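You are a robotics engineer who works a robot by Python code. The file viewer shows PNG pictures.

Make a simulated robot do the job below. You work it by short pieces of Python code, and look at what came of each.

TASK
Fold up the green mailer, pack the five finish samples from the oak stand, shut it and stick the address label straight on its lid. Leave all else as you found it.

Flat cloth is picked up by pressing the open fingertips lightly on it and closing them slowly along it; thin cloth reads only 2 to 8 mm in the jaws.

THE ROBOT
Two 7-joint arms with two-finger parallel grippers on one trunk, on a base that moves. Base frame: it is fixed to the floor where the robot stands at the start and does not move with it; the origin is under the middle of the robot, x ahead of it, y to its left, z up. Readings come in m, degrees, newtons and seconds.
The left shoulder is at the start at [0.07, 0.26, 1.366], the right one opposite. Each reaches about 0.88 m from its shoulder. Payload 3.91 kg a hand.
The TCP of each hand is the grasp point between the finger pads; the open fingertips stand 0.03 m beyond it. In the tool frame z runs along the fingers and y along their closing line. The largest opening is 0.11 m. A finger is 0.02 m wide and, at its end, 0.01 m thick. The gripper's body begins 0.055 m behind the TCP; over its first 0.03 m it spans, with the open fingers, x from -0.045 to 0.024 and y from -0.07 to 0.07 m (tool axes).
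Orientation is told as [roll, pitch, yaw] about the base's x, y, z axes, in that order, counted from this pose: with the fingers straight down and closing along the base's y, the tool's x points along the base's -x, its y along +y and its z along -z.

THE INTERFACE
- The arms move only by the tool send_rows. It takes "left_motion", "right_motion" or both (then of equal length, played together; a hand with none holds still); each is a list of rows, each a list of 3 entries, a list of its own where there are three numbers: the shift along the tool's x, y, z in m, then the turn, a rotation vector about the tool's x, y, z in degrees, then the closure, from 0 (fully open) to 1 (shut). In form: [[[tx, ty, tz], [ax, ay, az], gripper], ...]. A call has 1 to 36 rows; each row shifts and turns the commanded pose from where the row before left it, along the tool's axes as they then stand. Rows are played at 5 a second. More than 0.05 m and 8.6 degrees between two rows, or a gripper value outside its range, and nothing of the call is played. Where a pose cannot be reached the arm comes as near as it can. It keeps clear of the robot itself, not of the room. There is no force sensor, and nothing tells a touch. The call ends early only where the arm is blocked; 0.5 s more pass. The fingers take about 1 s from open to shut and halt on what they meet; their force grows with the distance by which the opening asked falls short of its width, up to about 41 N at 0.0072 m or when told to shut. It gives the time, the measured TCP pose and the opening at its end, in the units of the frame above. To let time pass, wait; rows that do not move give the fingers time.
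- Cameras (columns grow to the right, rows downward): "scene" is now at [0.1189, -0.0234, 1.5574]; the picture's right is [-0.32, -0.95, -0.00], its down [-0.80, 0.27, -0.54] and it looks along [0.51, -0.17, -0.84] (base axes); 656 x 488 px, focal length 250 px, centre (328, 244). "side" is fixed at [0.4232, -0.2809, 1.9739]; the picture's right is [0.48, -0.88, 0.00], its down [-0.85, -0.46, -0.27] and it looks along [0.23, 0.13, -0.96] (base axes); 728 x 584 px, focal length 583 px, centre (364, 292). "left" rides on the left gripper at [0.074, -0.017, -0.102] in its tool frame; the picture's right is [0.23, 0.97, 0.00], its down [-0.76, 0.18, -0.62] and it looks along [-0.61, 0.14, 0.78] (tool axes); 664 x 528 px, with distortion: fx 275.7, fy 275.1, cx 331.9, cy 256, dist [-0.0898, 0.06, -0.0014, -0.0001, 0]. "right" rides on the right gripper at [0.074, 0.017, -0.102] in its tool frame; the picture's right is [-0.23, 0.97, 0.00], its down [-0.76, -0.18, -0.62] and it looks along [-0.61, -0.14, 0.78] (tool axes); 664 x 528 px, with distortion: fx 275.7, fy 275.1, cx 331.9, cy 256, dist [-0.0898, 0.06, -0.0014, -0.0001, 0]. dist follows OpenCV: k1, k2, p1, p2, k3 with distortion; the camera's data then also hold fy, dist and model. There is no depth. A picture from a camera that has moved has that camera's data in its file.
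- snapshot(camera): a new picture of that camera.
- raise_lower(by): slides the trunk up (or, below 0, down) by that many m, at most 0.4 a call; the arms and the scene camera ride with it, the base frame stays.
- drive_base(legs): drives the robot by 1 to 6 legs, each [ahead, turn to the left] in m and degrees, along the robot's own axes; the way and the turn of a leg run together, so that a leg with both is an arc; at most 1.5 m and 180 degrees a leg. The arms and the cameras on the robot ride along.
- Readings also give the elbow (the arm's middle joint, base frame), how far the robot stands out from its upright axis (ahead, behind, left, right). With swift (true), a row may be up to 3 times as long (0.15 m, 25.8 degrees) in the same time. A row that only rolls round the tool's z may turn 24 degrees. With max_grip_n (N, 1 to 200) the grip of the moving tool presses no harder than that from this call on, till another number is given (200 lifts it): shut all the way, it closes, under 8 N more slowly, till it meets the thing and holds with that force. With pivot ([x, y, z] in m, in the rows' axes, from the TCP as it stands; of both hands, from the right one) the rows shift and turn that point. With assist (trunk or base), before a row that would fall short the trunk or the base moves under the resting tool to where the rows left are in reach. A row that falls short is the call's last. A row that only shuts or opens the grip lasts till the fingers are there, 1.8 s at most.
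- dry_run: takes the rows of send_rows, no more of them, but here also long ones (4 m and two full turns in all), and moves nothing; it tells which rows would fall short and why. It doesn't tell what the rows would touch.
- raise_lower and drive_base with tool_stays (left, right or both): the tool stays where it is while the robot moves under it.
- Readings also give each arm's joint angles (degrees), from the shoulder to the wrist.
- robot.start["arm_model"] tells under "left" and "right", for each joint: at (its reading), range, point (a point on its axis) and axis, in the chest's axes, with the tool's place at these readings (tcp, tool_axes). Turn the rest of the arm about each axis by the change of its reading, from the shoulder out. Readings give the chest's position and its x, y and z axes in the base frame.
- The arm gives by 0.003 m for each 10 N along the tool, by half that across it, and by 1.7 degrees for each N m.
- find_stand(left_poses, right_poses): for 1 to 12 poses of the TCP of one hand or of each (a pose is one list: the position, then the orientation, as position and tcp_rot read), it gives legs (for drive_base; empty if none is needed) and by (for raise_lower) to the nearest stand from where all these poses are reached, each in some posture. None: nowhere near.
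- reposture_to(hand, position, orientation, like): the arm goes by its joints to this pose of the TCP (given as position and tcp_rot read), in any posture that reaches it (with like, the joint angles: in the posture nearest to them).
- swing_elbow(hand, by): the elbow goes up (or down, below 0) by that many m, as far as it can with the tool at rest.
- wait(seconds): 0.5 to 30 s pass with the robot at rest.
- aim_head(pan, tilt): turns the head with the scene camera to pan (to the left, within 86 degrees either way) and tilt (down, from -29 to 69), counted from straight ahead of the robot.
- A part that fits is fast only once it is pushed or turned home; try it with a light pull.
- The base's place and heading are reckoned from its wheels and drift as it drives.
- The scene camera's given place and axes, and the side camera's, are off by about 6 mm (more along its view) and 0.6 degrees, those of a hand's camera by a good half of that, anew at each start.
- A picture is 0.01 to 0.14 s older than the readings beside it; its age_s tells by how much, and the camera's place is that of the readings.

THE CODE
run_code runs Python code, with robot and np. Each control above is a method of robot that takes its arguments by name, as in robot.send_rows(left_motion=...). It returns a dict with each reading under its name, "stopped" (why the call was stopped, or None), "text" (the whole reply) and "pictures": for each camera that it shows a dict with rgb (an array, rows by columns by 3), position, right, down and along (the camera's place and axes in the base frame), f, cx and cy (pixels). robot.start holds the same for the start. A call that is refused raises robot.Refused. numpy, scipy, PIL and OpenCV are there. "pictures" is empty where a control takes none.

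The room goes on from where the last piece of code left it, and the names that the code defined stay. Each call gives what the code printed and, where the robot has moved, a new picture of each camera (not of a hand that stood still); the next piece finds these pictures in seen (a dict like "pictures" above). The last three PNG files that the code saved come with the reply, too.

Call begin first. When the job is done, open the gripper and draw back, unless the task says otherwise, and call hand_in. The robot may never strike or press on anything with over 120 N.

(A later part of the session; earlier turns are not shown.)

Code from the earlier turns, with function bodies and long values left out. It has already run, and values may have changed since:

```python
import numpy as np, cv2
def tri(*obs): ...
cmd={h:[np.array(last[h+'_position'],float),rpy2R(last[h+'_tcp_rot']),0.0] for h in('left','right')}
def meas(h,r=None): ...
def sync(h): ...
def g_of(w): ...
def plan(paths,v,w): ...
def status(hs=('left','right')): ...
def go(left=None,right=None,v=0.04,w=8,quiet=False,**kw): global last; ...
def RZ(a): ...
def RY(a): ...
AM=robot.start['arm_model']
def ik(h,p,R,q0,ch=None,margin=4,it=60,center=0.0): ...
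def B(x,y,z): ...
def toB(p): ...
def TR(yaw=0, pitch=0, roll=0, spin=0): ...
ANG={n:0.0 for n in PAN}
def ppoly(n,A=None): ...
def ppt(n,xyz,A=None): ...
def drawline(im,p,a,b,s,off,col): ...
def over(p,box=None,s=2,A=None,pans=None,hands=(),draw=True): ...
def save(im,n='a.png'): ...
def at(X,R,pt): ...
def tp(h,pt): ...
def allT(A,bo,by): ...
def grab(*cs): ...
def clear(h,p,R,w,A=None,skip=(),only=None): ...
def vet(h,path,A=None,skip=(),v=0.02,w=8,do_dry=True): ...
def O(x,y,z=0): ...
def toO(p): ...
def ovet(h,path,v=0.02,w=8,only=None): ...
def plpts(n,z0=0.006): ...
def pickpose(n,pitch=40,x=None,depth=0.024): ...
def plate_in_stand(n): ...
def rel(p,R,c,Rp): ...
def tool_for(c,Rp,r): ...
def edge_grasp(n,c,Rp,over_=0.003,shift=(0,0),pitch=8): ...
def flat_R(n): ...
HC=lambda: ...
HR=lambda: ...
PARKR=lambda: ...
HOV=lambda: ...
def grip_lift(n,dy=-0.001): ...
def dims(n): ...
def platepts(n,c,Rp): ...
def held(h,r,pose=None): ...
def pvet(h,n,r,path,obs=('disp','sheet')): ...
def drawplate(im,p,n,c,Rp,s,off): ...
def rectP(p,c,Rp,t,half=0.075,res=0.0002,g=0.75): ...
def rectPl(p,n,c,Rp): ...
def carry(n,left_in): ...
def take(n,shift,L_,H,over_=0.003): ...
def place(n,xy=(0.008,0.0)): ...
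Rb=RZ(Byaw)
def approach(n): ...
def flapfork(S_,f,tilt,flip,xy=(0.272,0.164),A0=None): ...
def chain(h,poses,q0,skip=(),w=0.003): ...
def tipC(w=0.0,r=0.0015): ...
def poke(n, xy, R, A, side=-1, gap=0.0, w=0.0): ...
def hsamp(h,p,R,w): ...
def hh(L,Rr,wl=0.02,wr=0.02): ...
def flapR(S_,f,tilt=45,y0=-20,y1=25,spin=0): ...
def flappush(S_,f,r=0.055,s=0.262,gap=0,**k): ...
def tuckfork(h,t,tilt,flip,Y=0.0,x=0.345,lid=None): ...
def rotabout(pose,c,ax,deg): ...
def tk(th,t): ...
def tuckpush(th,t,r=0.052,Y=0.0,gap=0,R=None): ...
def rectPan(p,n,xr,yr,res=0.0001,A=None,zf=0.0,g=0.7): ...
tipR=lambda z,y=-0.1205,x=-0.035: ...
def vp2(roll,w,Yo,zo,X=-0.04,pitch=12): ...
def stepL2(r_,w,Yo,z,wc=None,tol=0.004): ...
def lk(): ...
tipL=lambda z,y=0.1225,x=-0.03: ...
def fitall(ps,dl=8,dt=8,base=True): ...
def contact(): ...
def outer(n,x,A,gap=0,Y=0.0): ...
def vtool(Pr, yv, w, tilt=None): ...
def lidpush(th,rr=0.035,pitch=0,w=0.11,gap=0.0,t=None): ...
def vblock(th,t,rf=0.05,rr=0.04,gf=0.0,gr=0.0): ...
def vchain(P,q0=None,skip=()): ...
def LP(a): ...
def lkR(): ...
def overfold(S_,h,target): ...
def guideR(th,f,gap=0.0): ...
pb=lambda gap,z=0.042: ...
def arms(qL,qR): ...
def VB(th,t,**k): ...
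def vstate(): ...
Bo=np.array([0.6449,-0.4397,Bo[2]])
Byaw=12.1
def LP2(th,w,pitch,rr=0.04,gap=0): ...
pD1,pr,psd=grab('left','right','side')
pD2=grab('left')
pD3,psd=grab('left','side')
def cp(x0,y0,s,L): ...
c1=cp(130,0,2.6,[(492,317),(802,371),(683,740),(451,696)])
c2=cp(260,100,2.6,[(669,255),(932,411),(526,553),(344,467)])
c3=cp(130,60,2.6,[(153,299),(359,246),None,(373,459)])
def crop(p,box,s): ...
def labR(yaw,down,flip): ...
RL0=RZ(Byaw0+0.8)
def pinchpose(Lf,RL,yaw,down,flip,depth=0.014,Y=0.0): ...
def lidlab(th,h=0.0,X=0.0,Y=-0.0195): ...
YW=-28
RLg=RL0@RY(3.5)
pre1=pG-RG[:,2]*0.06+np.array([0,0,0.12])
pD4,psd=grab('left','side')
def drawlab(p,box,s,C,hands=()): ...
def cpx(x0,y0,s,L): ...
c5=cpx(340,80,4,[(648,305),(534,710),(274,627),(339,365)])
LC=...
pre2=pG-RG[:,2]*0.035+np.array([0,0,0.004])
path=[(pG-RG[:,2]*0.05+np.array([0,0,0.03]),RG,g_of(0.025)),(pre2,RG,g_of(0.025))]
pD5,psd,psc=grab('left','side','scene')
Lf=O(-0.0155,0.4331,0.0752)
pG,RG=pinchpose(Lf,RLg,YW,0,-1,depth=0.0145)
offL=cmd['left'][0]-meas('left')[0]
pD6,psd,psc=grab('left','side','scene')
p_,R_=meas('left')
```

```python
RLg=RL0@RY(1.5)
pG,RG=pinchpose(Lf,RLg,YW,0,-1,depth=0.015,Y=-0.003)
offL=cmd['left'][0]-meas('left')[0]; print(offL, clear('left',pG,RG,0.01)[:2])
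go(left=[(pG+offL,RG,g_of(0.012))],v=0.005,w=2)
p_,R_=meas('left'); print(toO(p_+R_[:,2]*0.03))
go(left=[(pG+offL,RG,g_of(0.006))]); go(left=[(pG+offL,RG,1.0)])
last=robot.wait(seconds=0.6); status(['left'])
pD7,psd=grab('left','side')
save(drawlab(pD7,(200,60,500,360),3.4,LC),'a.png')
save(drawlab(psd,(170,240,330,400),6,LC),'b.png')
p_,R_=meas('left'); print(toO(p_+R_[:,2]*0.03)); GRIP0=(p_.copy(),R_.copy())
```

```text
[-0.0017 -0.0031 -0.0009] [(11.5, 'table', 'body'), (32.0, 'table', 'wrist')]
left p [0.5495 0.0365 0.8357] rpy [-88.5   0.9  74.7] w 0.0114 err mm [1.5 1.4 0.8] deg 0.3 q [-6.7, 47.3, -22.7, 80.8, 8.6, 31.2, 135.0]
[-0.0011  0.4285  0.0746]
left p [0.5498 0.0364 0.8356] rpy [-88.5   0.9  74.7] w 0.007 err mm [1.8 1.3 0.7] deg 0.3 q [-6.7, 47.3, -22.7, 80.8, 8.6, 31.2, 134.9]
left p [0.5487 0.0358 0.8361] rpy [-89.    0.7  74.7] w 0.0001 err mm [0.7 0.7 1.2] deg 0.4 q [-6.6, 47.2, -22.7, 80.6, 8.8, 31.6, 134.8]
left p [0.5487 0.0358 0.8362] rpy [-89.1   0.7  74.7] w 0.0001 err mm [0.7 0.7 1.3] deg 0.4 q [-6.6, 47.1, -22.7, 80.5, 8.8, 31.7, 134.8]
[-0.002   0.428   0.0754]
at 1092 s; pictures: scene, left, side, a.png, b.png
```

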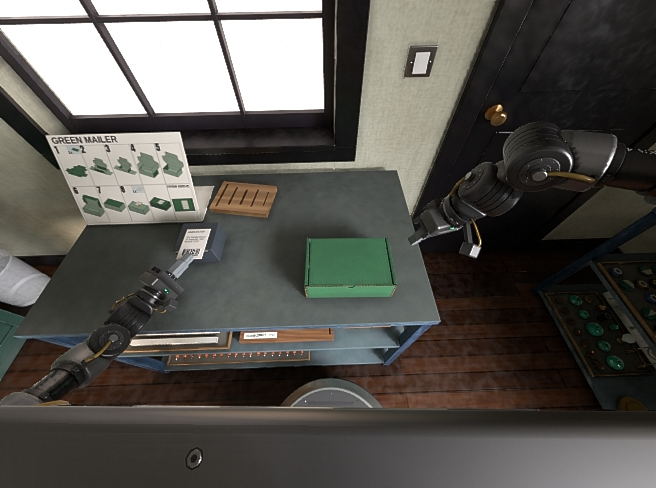

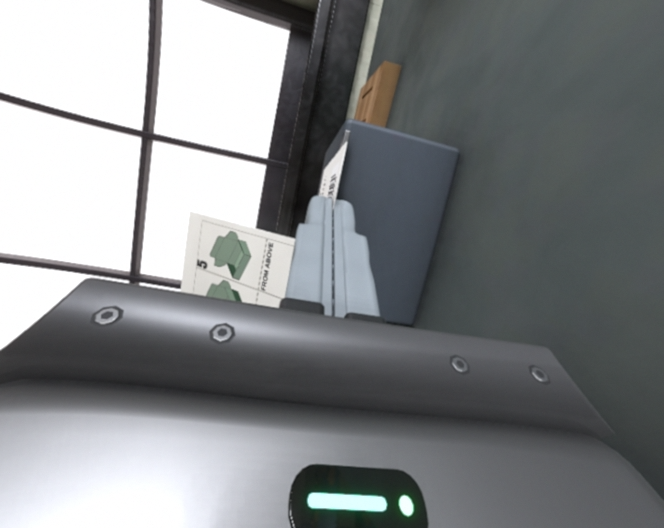

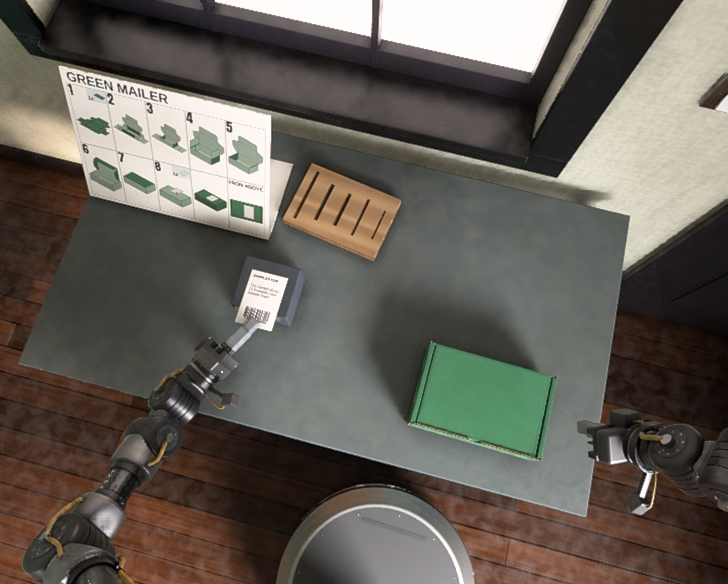

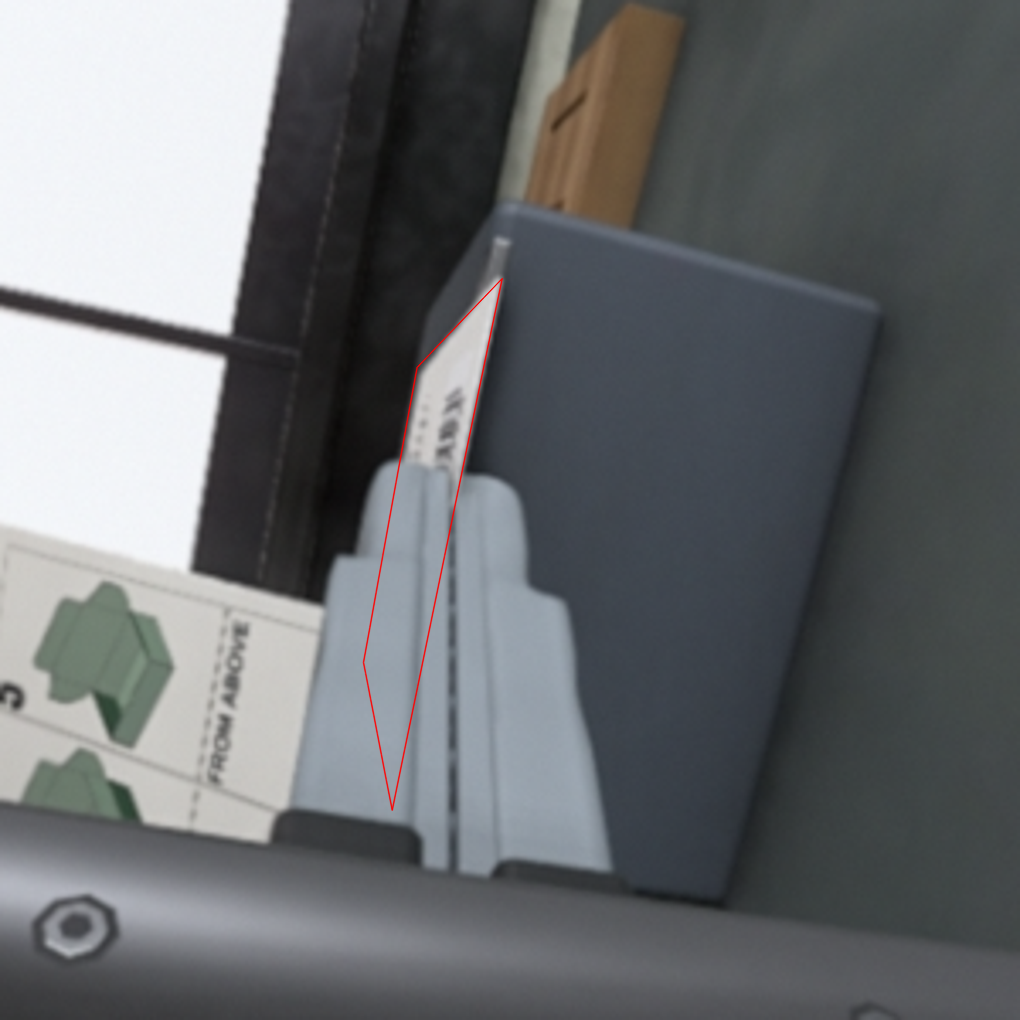

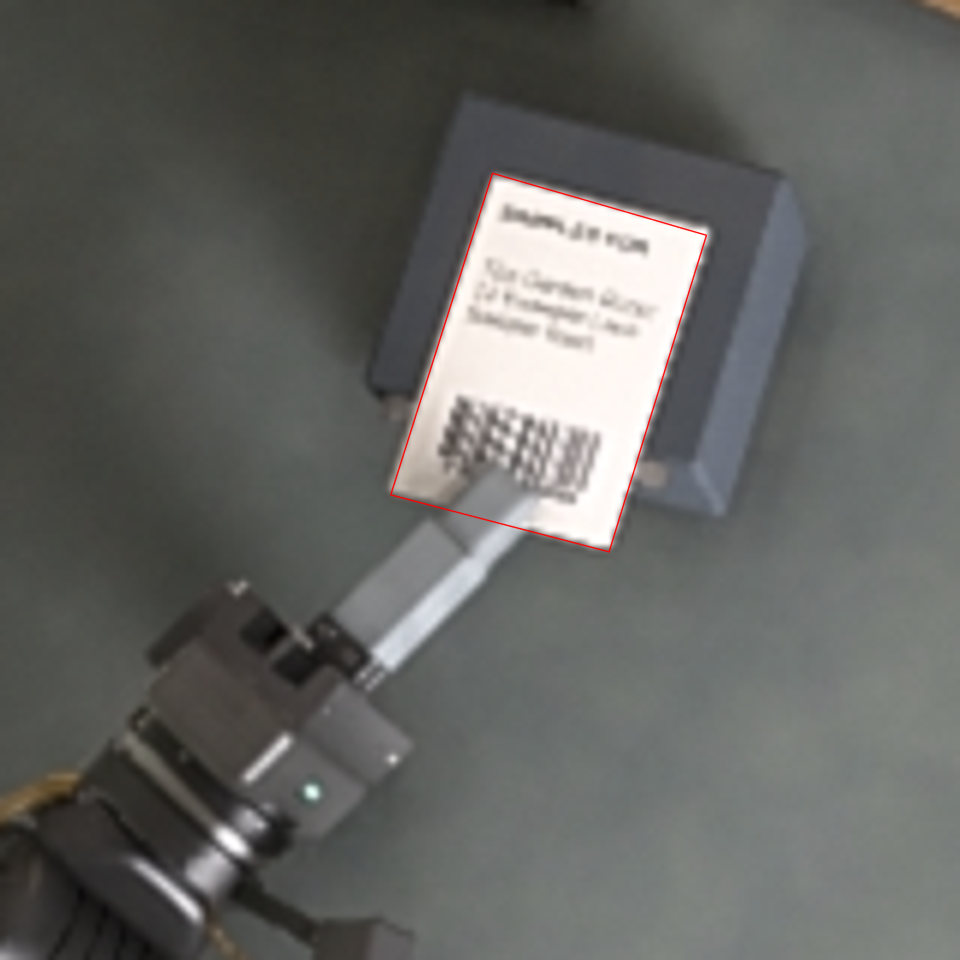

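```python
FAR=Lf+RL0@np.array([0.115,0,0]); pc0,Rc0_,_=cmd['left']
def peel(a,back=0,up=0):
    Q=RL0@RY(a)@RL0.T; return (FAR+Q@(pc0-FAR)+RL0@np.array([-back,0,up]),Q@Rc0_,1.0)
for a,b_,u_ in((1,0.0,0.001),(2,0.001,0.002),(3,0.002,0.003)):
    go(left=[peel(a,b_,u_)],v=0.002,w=1)
pD8,psd=grab('left','side')
save(drawlab(pD8,(200,60,500,360),3.4,LC),'a.png')
save(drawlab(psd,(170,240,330,400),6,LC),'b.png')
```

```text
left p [0.5482 0.0368 0.838 ] rpy [-88.3   1.   74.8] w 0.0001 err mm [ 0.2  1.7 -0.1] deg 0.5 q [-7.1, 47.7, -22.5, 81.6, 8.6, 30.4, 135.1]
left p [0.5477 0.0343 0.8414] rpy [-87.2   1.6  74.9] w 0.0001 err mm [ 0.6 -0.6  0. ] deg 0.3 q [-7.7, 48.6, -22.2, 83.5, 8.0, 28.4, 135.9]
left p [0.5478 0.0365 0.8433] rpy [-86.3   2.   75. ] w 0.0001 err mm [ 1.6  1.8 -1.3] deg 0.3 q [-8.2, 49.3, -21.9, 84.8, 7.6, 27.0, 136.5]
at 1094 s; pictures: scene, left, side, a.png, b.png
```

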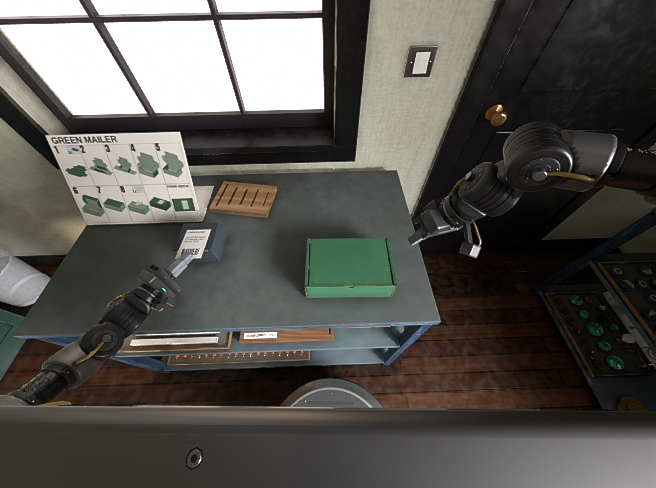

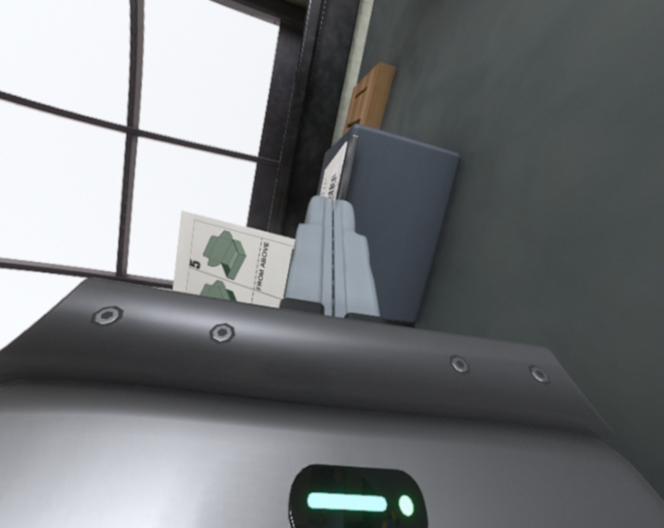

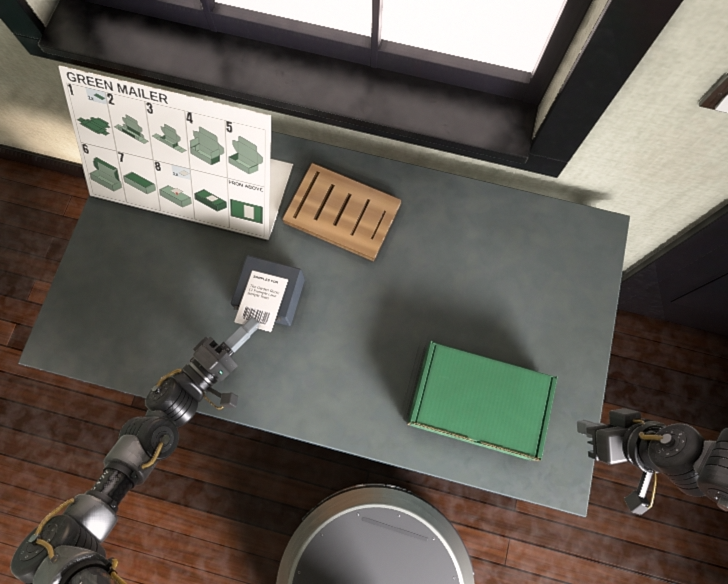

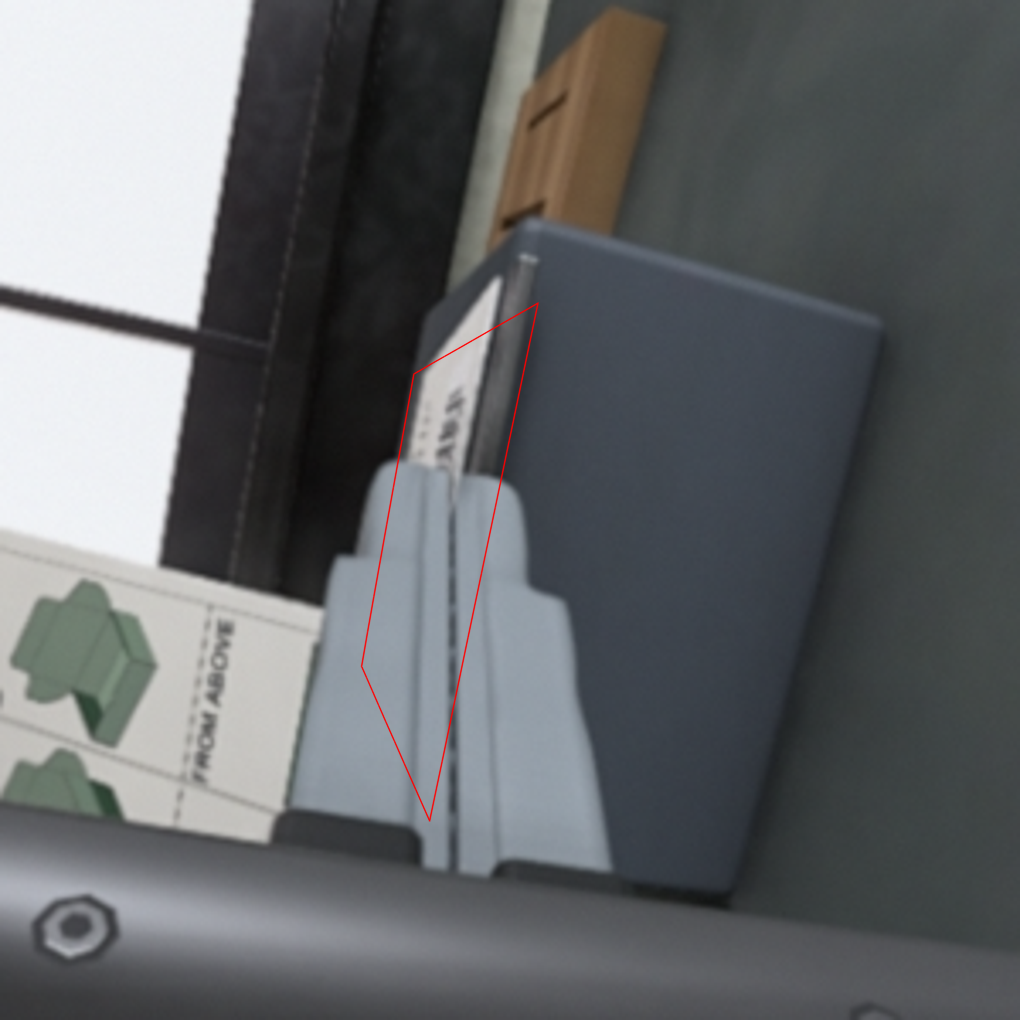

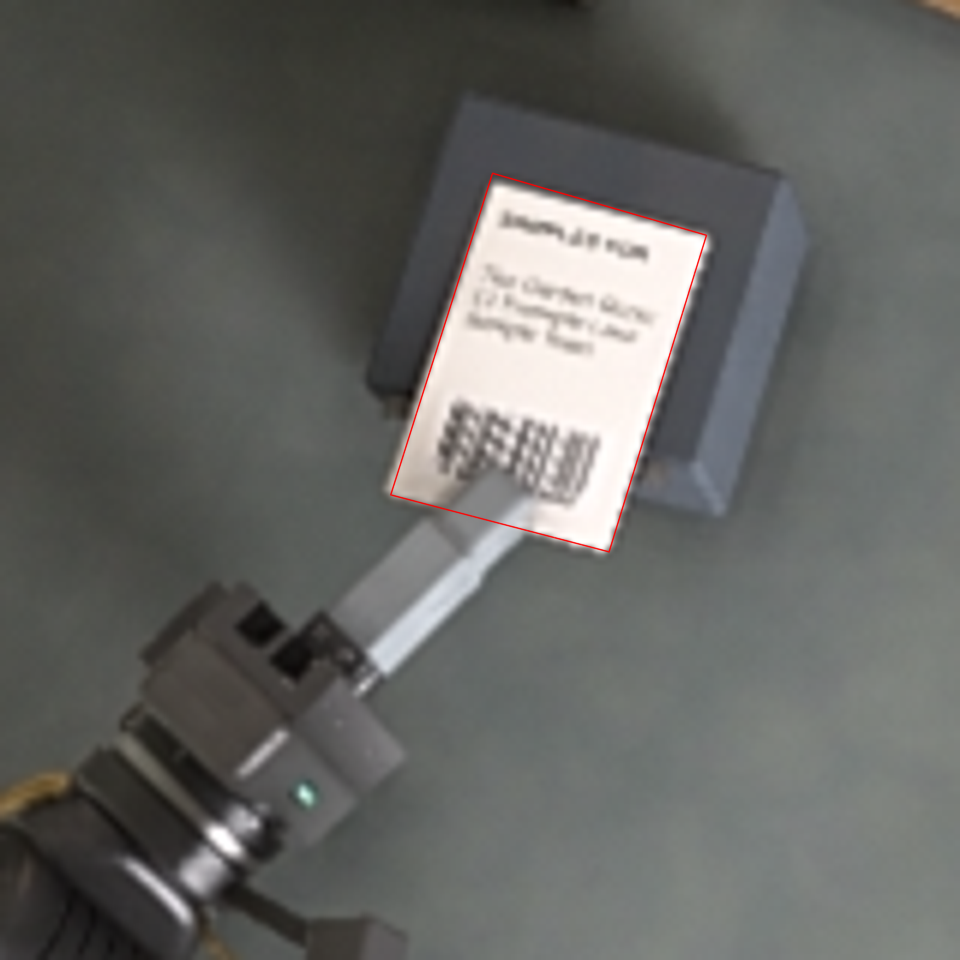

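```python
go(left=[peel(3,0.008,0.02),peel(3,0.02,0.07)],v=0.008,w=1)
last=robot.wait(seconds=0.6)
pD9,psd=grab('left','side')
# label corners in tool frame as gripped (rigid assumption)
LW,LL=0.0765,0.115
def labcorners(Lf,RL): return np.array([Lf+RL@np.array(v) for v in ((0,-LW/2,0),(0,LW/2,0),(LL,LW/2,0),(LL,-LW/2,0))])
Lf0=O(-0.0155,0.4331,0.0748)
LT=(labcorners(Lf0,RL0)-GRIP0[0])@GRIP0[1]; print(np.round(LT*1000,1))
def labnow(): p_,R_=meas('left'); return LT@R_.T+p_
save(drawlab(pD9,(200,60,500,360),3.4,labnow()),'a.png')
save(drawlab(psd,(170,240,330,400),6,labnow()),'b.png')
```

```text
left p [0.5289 0.0309 0.912 ] rpy [-86.2   2.   75. ] w 0.0001 err mm [0.3 0.2 0.4] deg 0.2 q [-16.5, 57.8, -17.3, 99.8, 11.8, 18.4, 141.7]
[[ 35.4   1.   33.7]
 [-32.    0.7  -2.4]
 [-86.3  -1.5  99. ]
 [-18.8  -1.3 135.1]]
at 1097 s; pictures: scene, left, side, a.png, b.png
```

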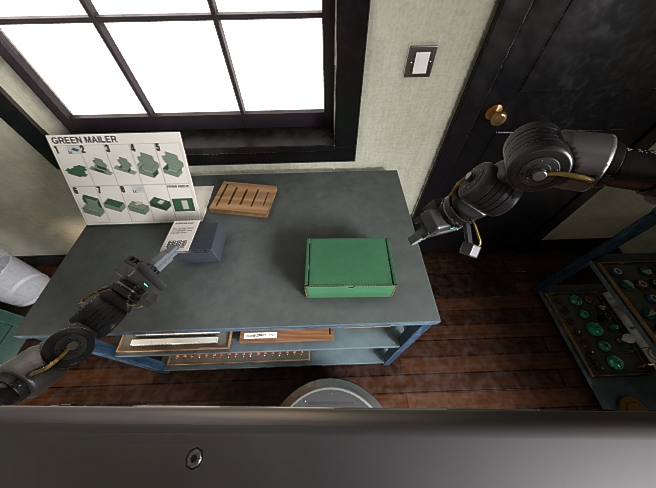

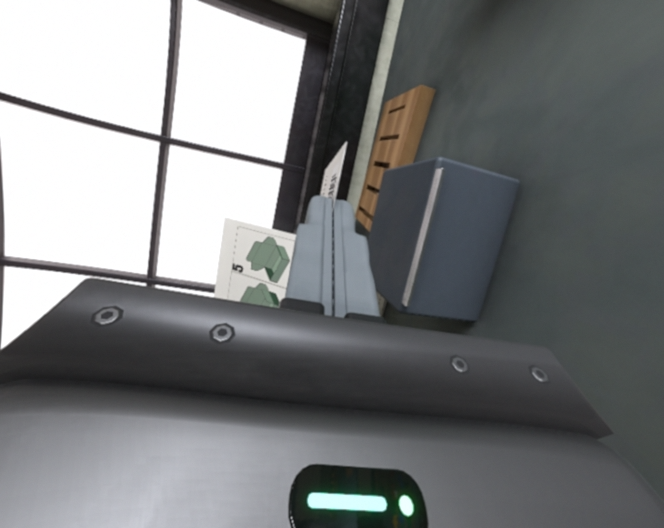

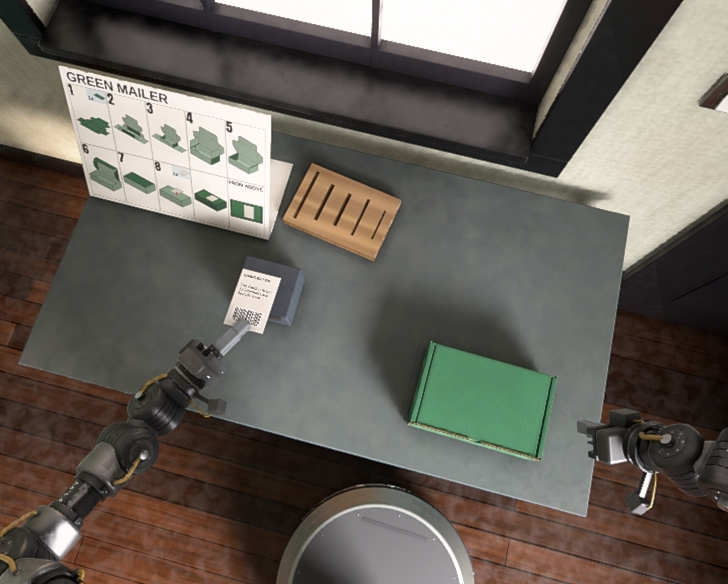

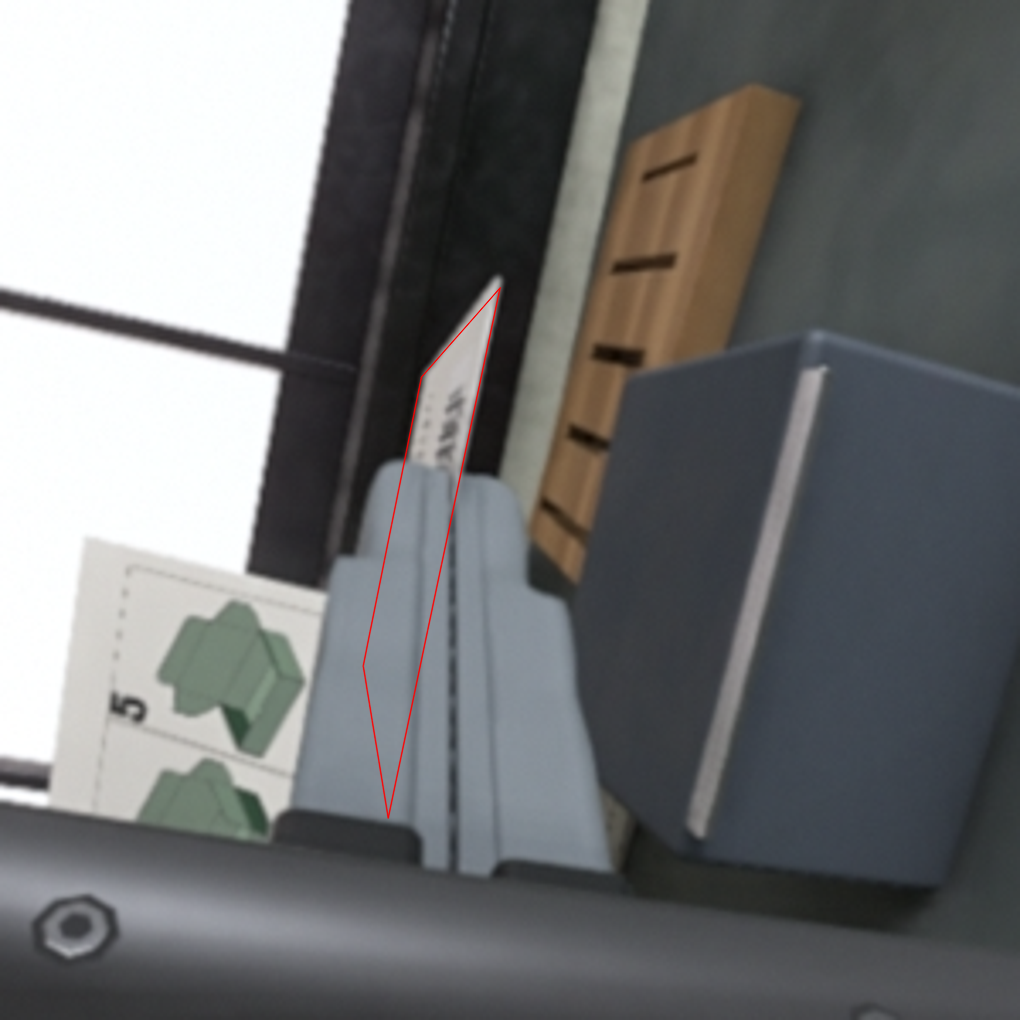

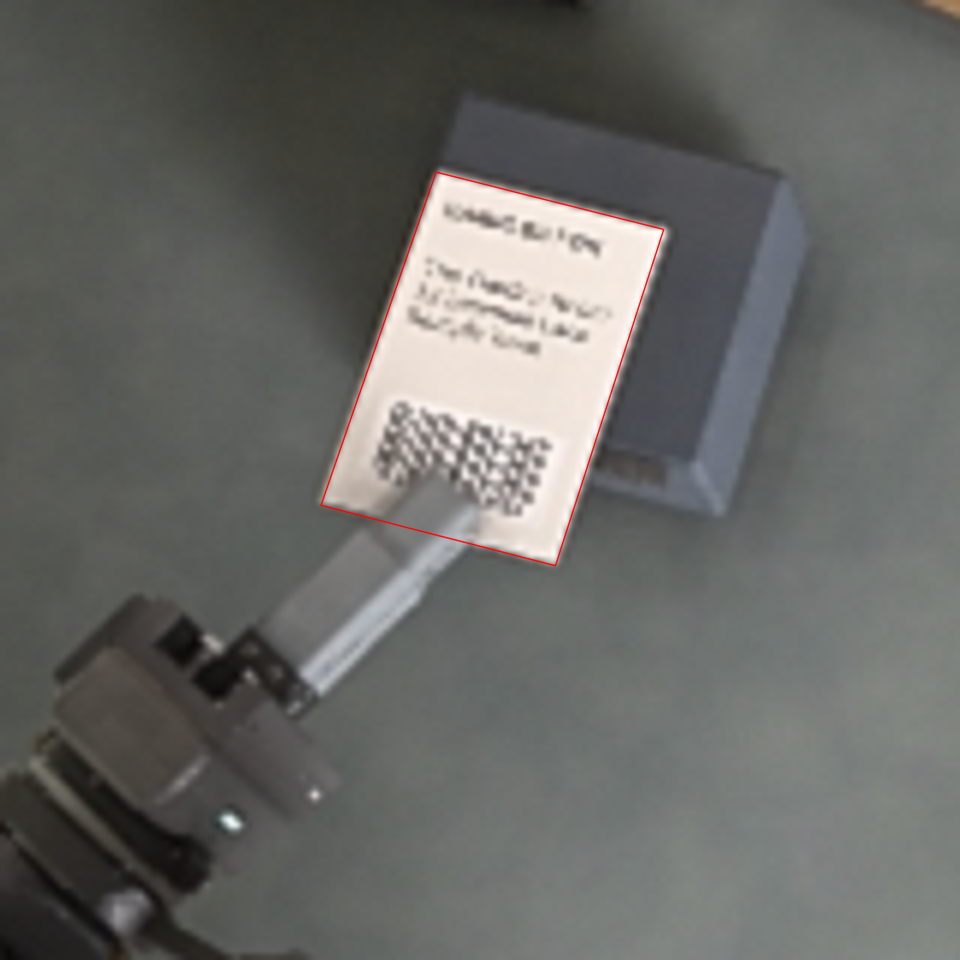

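```python
RLT=GRIP0[1].T@RL0@RY(0.9); LfT=GRIP0[1].T@(Lf0-GRIP0[0])   # label frame in tool axes (pads flatten it into their plane)
print(np.round(RLT,3),LfT)
LfT[1]=0.0003
LT=labcorners(LfT,RLT); print(np.round(LT*1000,1))
def tool_for_lab(Lf,RL): R=RL@RLT.T; return Lf-R@LfT,R
zl=lambda X:toB(ppt('lid',(0,0)))[2] if False else None
TT=allT(ANG,Bo,Byaw); Q=np.array([toB(x) for x in ppoly('lid',ANG)]); print(np.round(Q*1000,1))
def lidlab(th,h=0.0,X=0.0,Y=-0.0195,yaw=0):
    RL=RZ(Byaw+yaw)@RY(th); far=B(X+0.0575,Y,0.0807+h); return far-RL@np.array([0.115,0,0]),RL
for th in(6,7,8,9): print(th,clear('left',*tool_for_lab(*lidlab(th)),0.001)[:3])
pH,RH=tool_for_lab(*lidlab(7,0.035))
mid=pH+Rb()@np.array([-0.03,0.12,0.03]) if callable(Rb) else pH+Rb@np.array([-0.03,0.12,0.03])
path=[(mid,RH,1.0),(pH,RH,1.0)]
ovet('left',path,only=['disp','sheet','block'])
print(vet('left',path))
print(hh((pH,RH),meas('right'),0.001,0.001))
```

```text
[[-0.472 -0.882  0.005]
 [-0.004 -0.003 -1.   ]
 [ 0.882 -0.472 -0.002]] [0.0017 0.0009 0.0157]
[[ 35.4   0.4  33.7]
 [-32.    0.2  -2.4]
 [-86.3  -0.3  99. ]
 [-18.8  -0.  135.1]]
[[  81.3 -114.5   79.5]
 [ -75.9 -114.5   76.7]
 [ -75.9  114.5   76.7]
 [  81.3  114.5   79.5]]
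6 [(-0.9, 'F', 'fing+'), (0.4, 'lid', 'fing+'), (1.5, 'tuck', 'fing+')]
7 [(1.5, 'F', 'fing+'), (2.3, 'lid', 'fing+'), (3.8, 'tuck', 'fing+')]
8 [(3.9, 'F', 'fing+'), (4.4, 'lid', 'fing+'), (6.1, 'tuck', 'fing+')]
9 [(6.3, 'F', 'fing+'), (6.5, 'lid', 'fing+'), (8.3, 'lid', 'tip+')]
obstacles (53.5, 'disp', 'tip+', 0)
left n 27 ik 0.0 [ -5.  -0. -51. 103.  25. -14.  85.] clear (30.8, 'F', 'body', 26) arm (57, 'table', 'elb', 24)
every row is in reach
True
124
at 1097 s; pictures: scene, side
```

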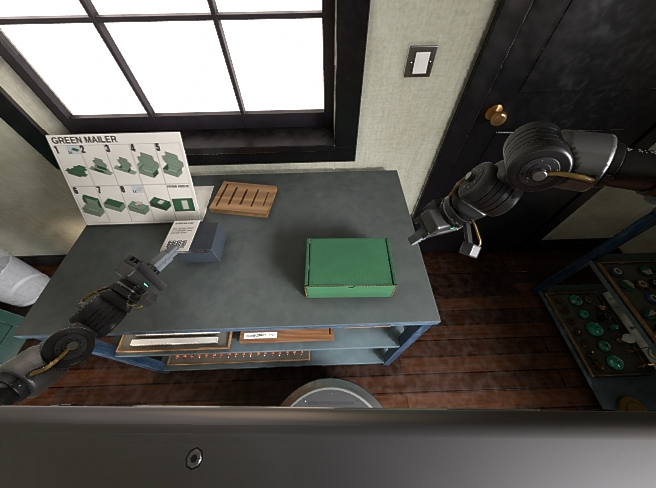

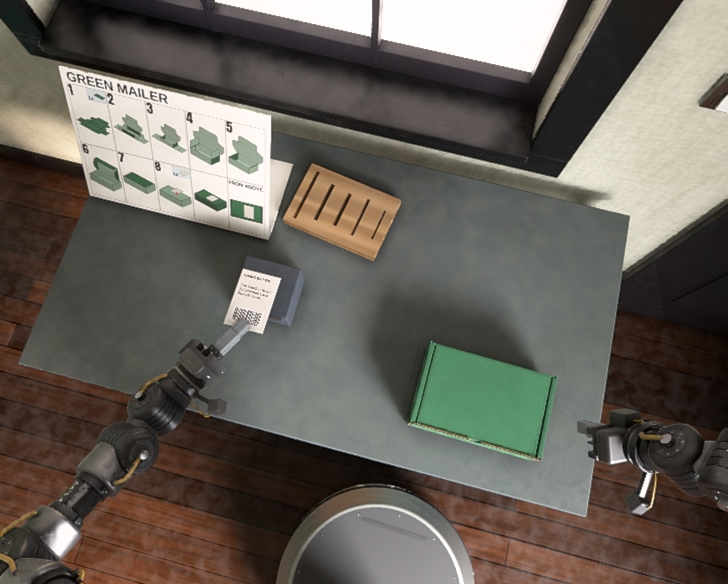

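```python
go(left=path,v=0.02,w=4)
last=robot.wait(seconds=0.6)
pl,pr,psd,psc=grab('left','right','side','scene')
def drawall(p,box,s,C=None,pans=('lid',),tgt=True):
    im=over(p,box,s,pans=list(pans)); off=np.array(box[:2])
    C=labnow() if C is None else C
    for i in range(4): drawline(im,p,C[i],C[(i+1)%4],s,off,(0,120,255))
    if tgt:
        Tg=labcorners(*lidlab(-1,-0.0003))
        for i in range(4): drawline(im,p,Tg[i],Tg[(i+1)%4],s,off,(255,255,0))
    return im
save(drawall(psd,(380,310,600,500),5),'a.png')
save(drawall(pr,(0,0,664,400),1.7),'b.png')
```

```text
left p [ 0.582  -0.4667  0.8917] rpy [-83.7   3.7  74. ] w 0.0001 err mm [ 1.3 -1.2 -0.2] deg 0.3 q [-7.5, -2.2, -47.1, 103.4, 20.8, -13.1, 83.7]
at 1103 s; pictures: scene, left, side, a.png, b.png
```

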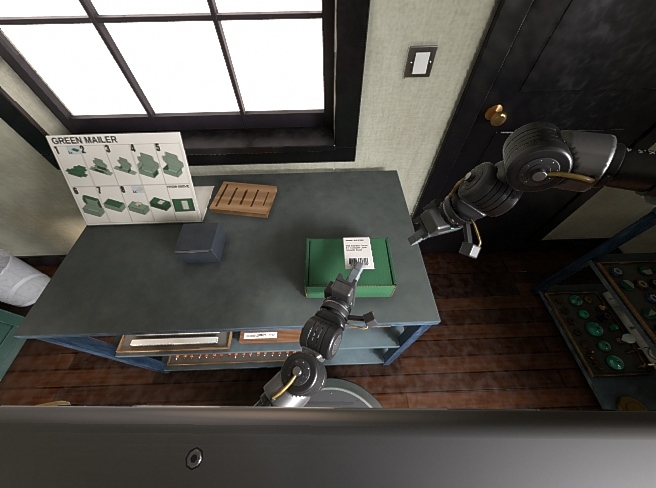

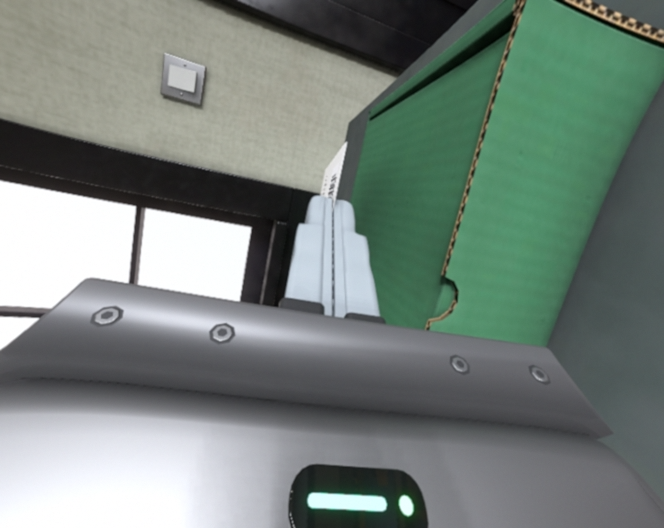

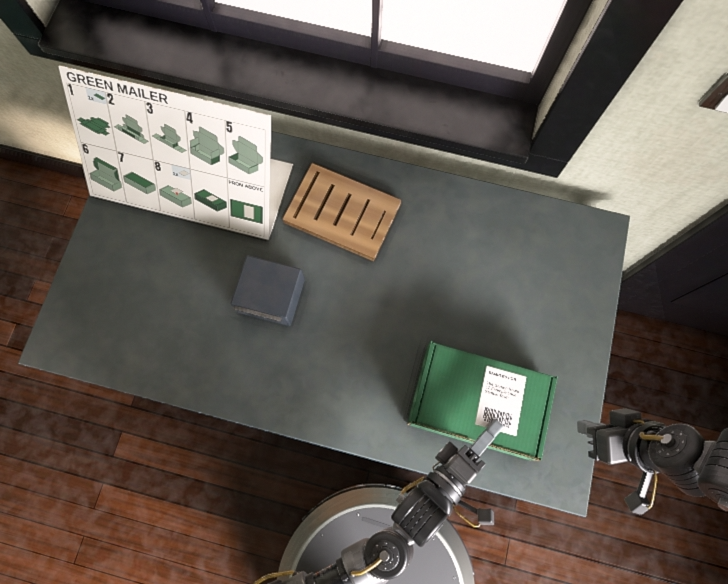

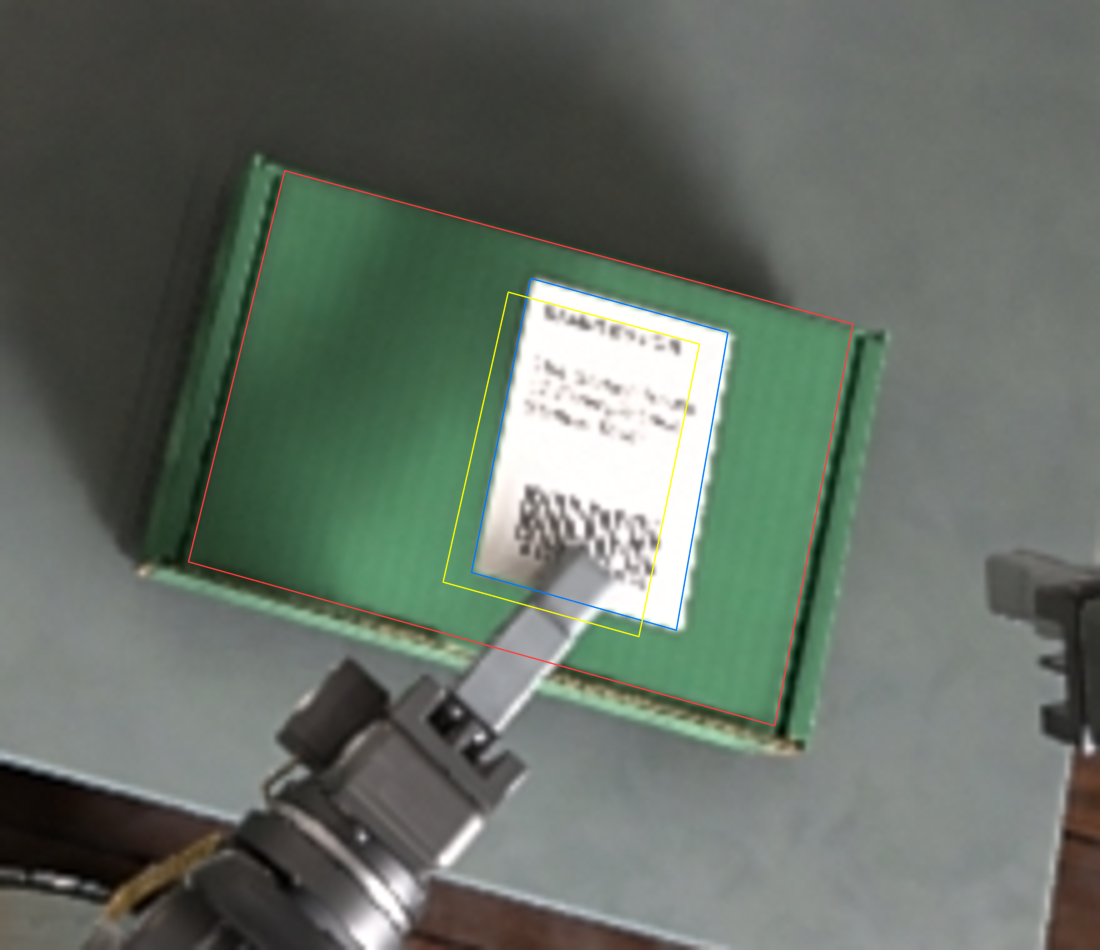

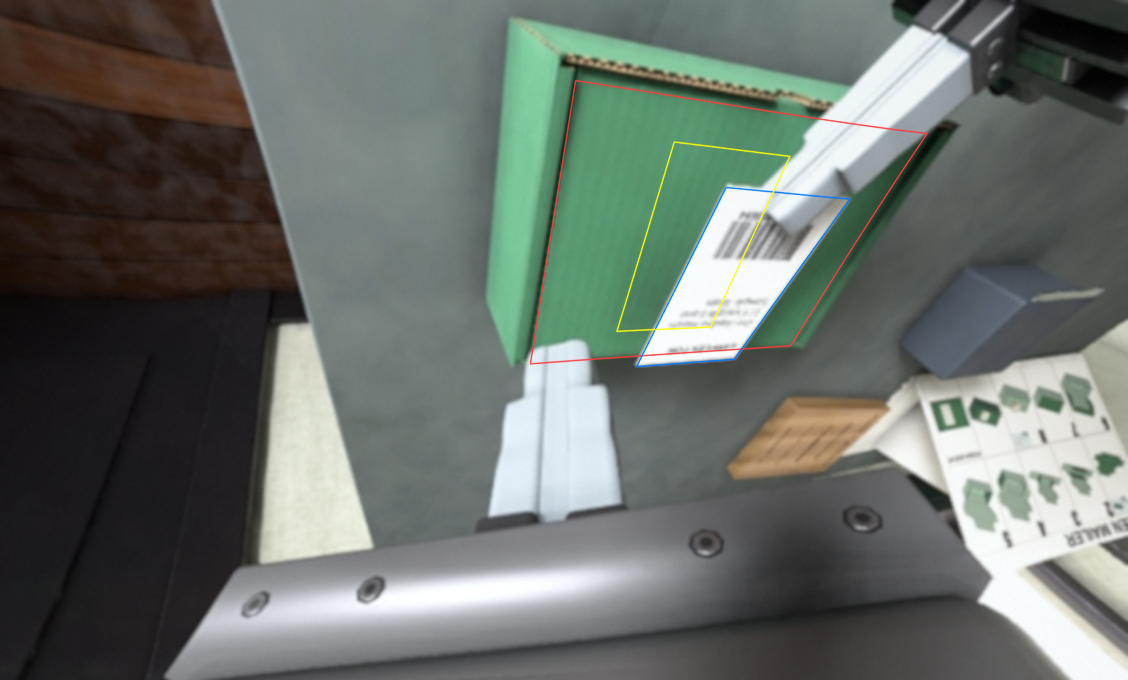

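```python
qL=np.array(last['left_joint angles']); qR=np.array(last['right_joint angles'])
rgR=np.array(AM['right']['range'])
LP0=tool_for_lab(*lidlab(7.5))
qL0,_=ik('left',*LP0,qL,center=2)
for pitch in(0,10,20,30):
  for spin in (0,):
    R=TR(pitch=pitch,spin=spin); p=at(B(0.05,-0.0195,0.083),R,(0,0,0.03))
    q=qR.copy()
    for x in plan({'right':[(p,R,0.5)]},0.02,6)['right']: q,e=ik('right',x[0],x[1],q,it=20,center=2)
    print(pitch,round(e,4),np.round(q),'hh',hh(LP0,(p,R),0.003,0.05),'arms',arms(qL0,q),clear('right',p,R,0.05)[:1])
```

```text
0 0.0 [  82.    5. -104.   69.  -73.   -2.  154.] hh 71 arms 223 [(2.7, 'lid', 'tip+')]
10 0.0 [  80.    8. -101.   81.  -72.  -17.  160.] hh 46 arms 191 [(1.4, 'lid', 'tip+')]
20 0.0 [  77.   11. -100.   89.  -73.  -32.  165.] hh 24 arms 158 [(-0.2, 'lid', 'tip+')]
30 0.0 [ 72.  12. -97.  95. -74. -48. 168.] hh 2 arms 123 [(-1.6, 'lid', 'tip+')]
at 1103 s; pictures: none, as the robot has not moved
```

```python
RHo=TR(pitch=5)
def rhold(z,X=0.0625,Y=-0.0195,R=None):
    R=RHo if R is None else R; return at(B(X,Y,z),R,(0,0,0.03)),R
pathR=[(*rhold(0.18,Y=-0.08),g_of(0.05)),(*rhold(0.15),g_of(0.05))]
print(min(hh(meas('left'),x[:2],0.001,0.05) for x in plan({'right':pathR},0.02,6)['right']))
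if vet('right',pathR):
    go(right=pathR,v=0.02,w=5)
    offL=cmd['left'][0]-meas('left')[0]
    pH,RH=tool_for_lab(*lidlab(7.5,0.006))
    go(left=[(pH+offL,RH,1.0)],v=0.008,w=2)
    last=robot.wait(seconds=0.6); status()
    pl,pr,psd=grab('left','right','side')
    save(drawall(pr,(100,0,560,330),2.5),'a.png')
    save(drawall(pl,(250,0,600,340),3),'b.png')
    print(np.round([toB(x)*1000 for x in labnow()],1))
```

```text
88
right n 10 ik 0.0 [  91.    7. -106.   79.  -73.   -1.  161.] clear (69.0, 'lid', 'tip+', 9) arm (225, 'lid', 'j6', 9)
every row is in reach
right p [ 0.7085 -0.447   0.9394] rpy [ 0.2 -4.9 12.3] w 0.0506 err mm [-0.6 -0.1 -0.8] deg 0.3 q [91.6, 6.7, -107.7, 79.8, -71.3, 0.1, 161.8]
left p [ 0.5825 -0.4658  0.8615] rpy [-83.1   3.6  74. ] w 0.0001 err mm [ 0.5 -0.6 -2.6] deg 0.4 q [-7.1, -1.9, -46.7, 98.3, 20.1, -9.1, 85.8]
left p [ 0.5827 -0.4653  0.8618] rpy [-83.1   3.6  74. ] w 0.0001 err mm [ 0.7 -0.1 -2.3] deg 0.4 q [-7.1, -1.9, -46.6, 98.4, 20.0, -9.2, 85.8]
right p [ 0.7075 -0.4484  0.9414] rpy [ 0.2 -4.9 12.3] w 0.0506 err mm [-1.6 -1.5  1.2] deg 0.3 q [91.6, 6.8, -107.6, 80.0, -71.4, -0.1, 161.9]
[[-54.9 -58.   99.3]
 [-54.5  18.5  99.6]
 [ 59.5  18.1  84.5]
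 [ 59.1 -58.4  84.1]]
at 1109 s; pictures: scene, right, left, side, a.png, b.png
```

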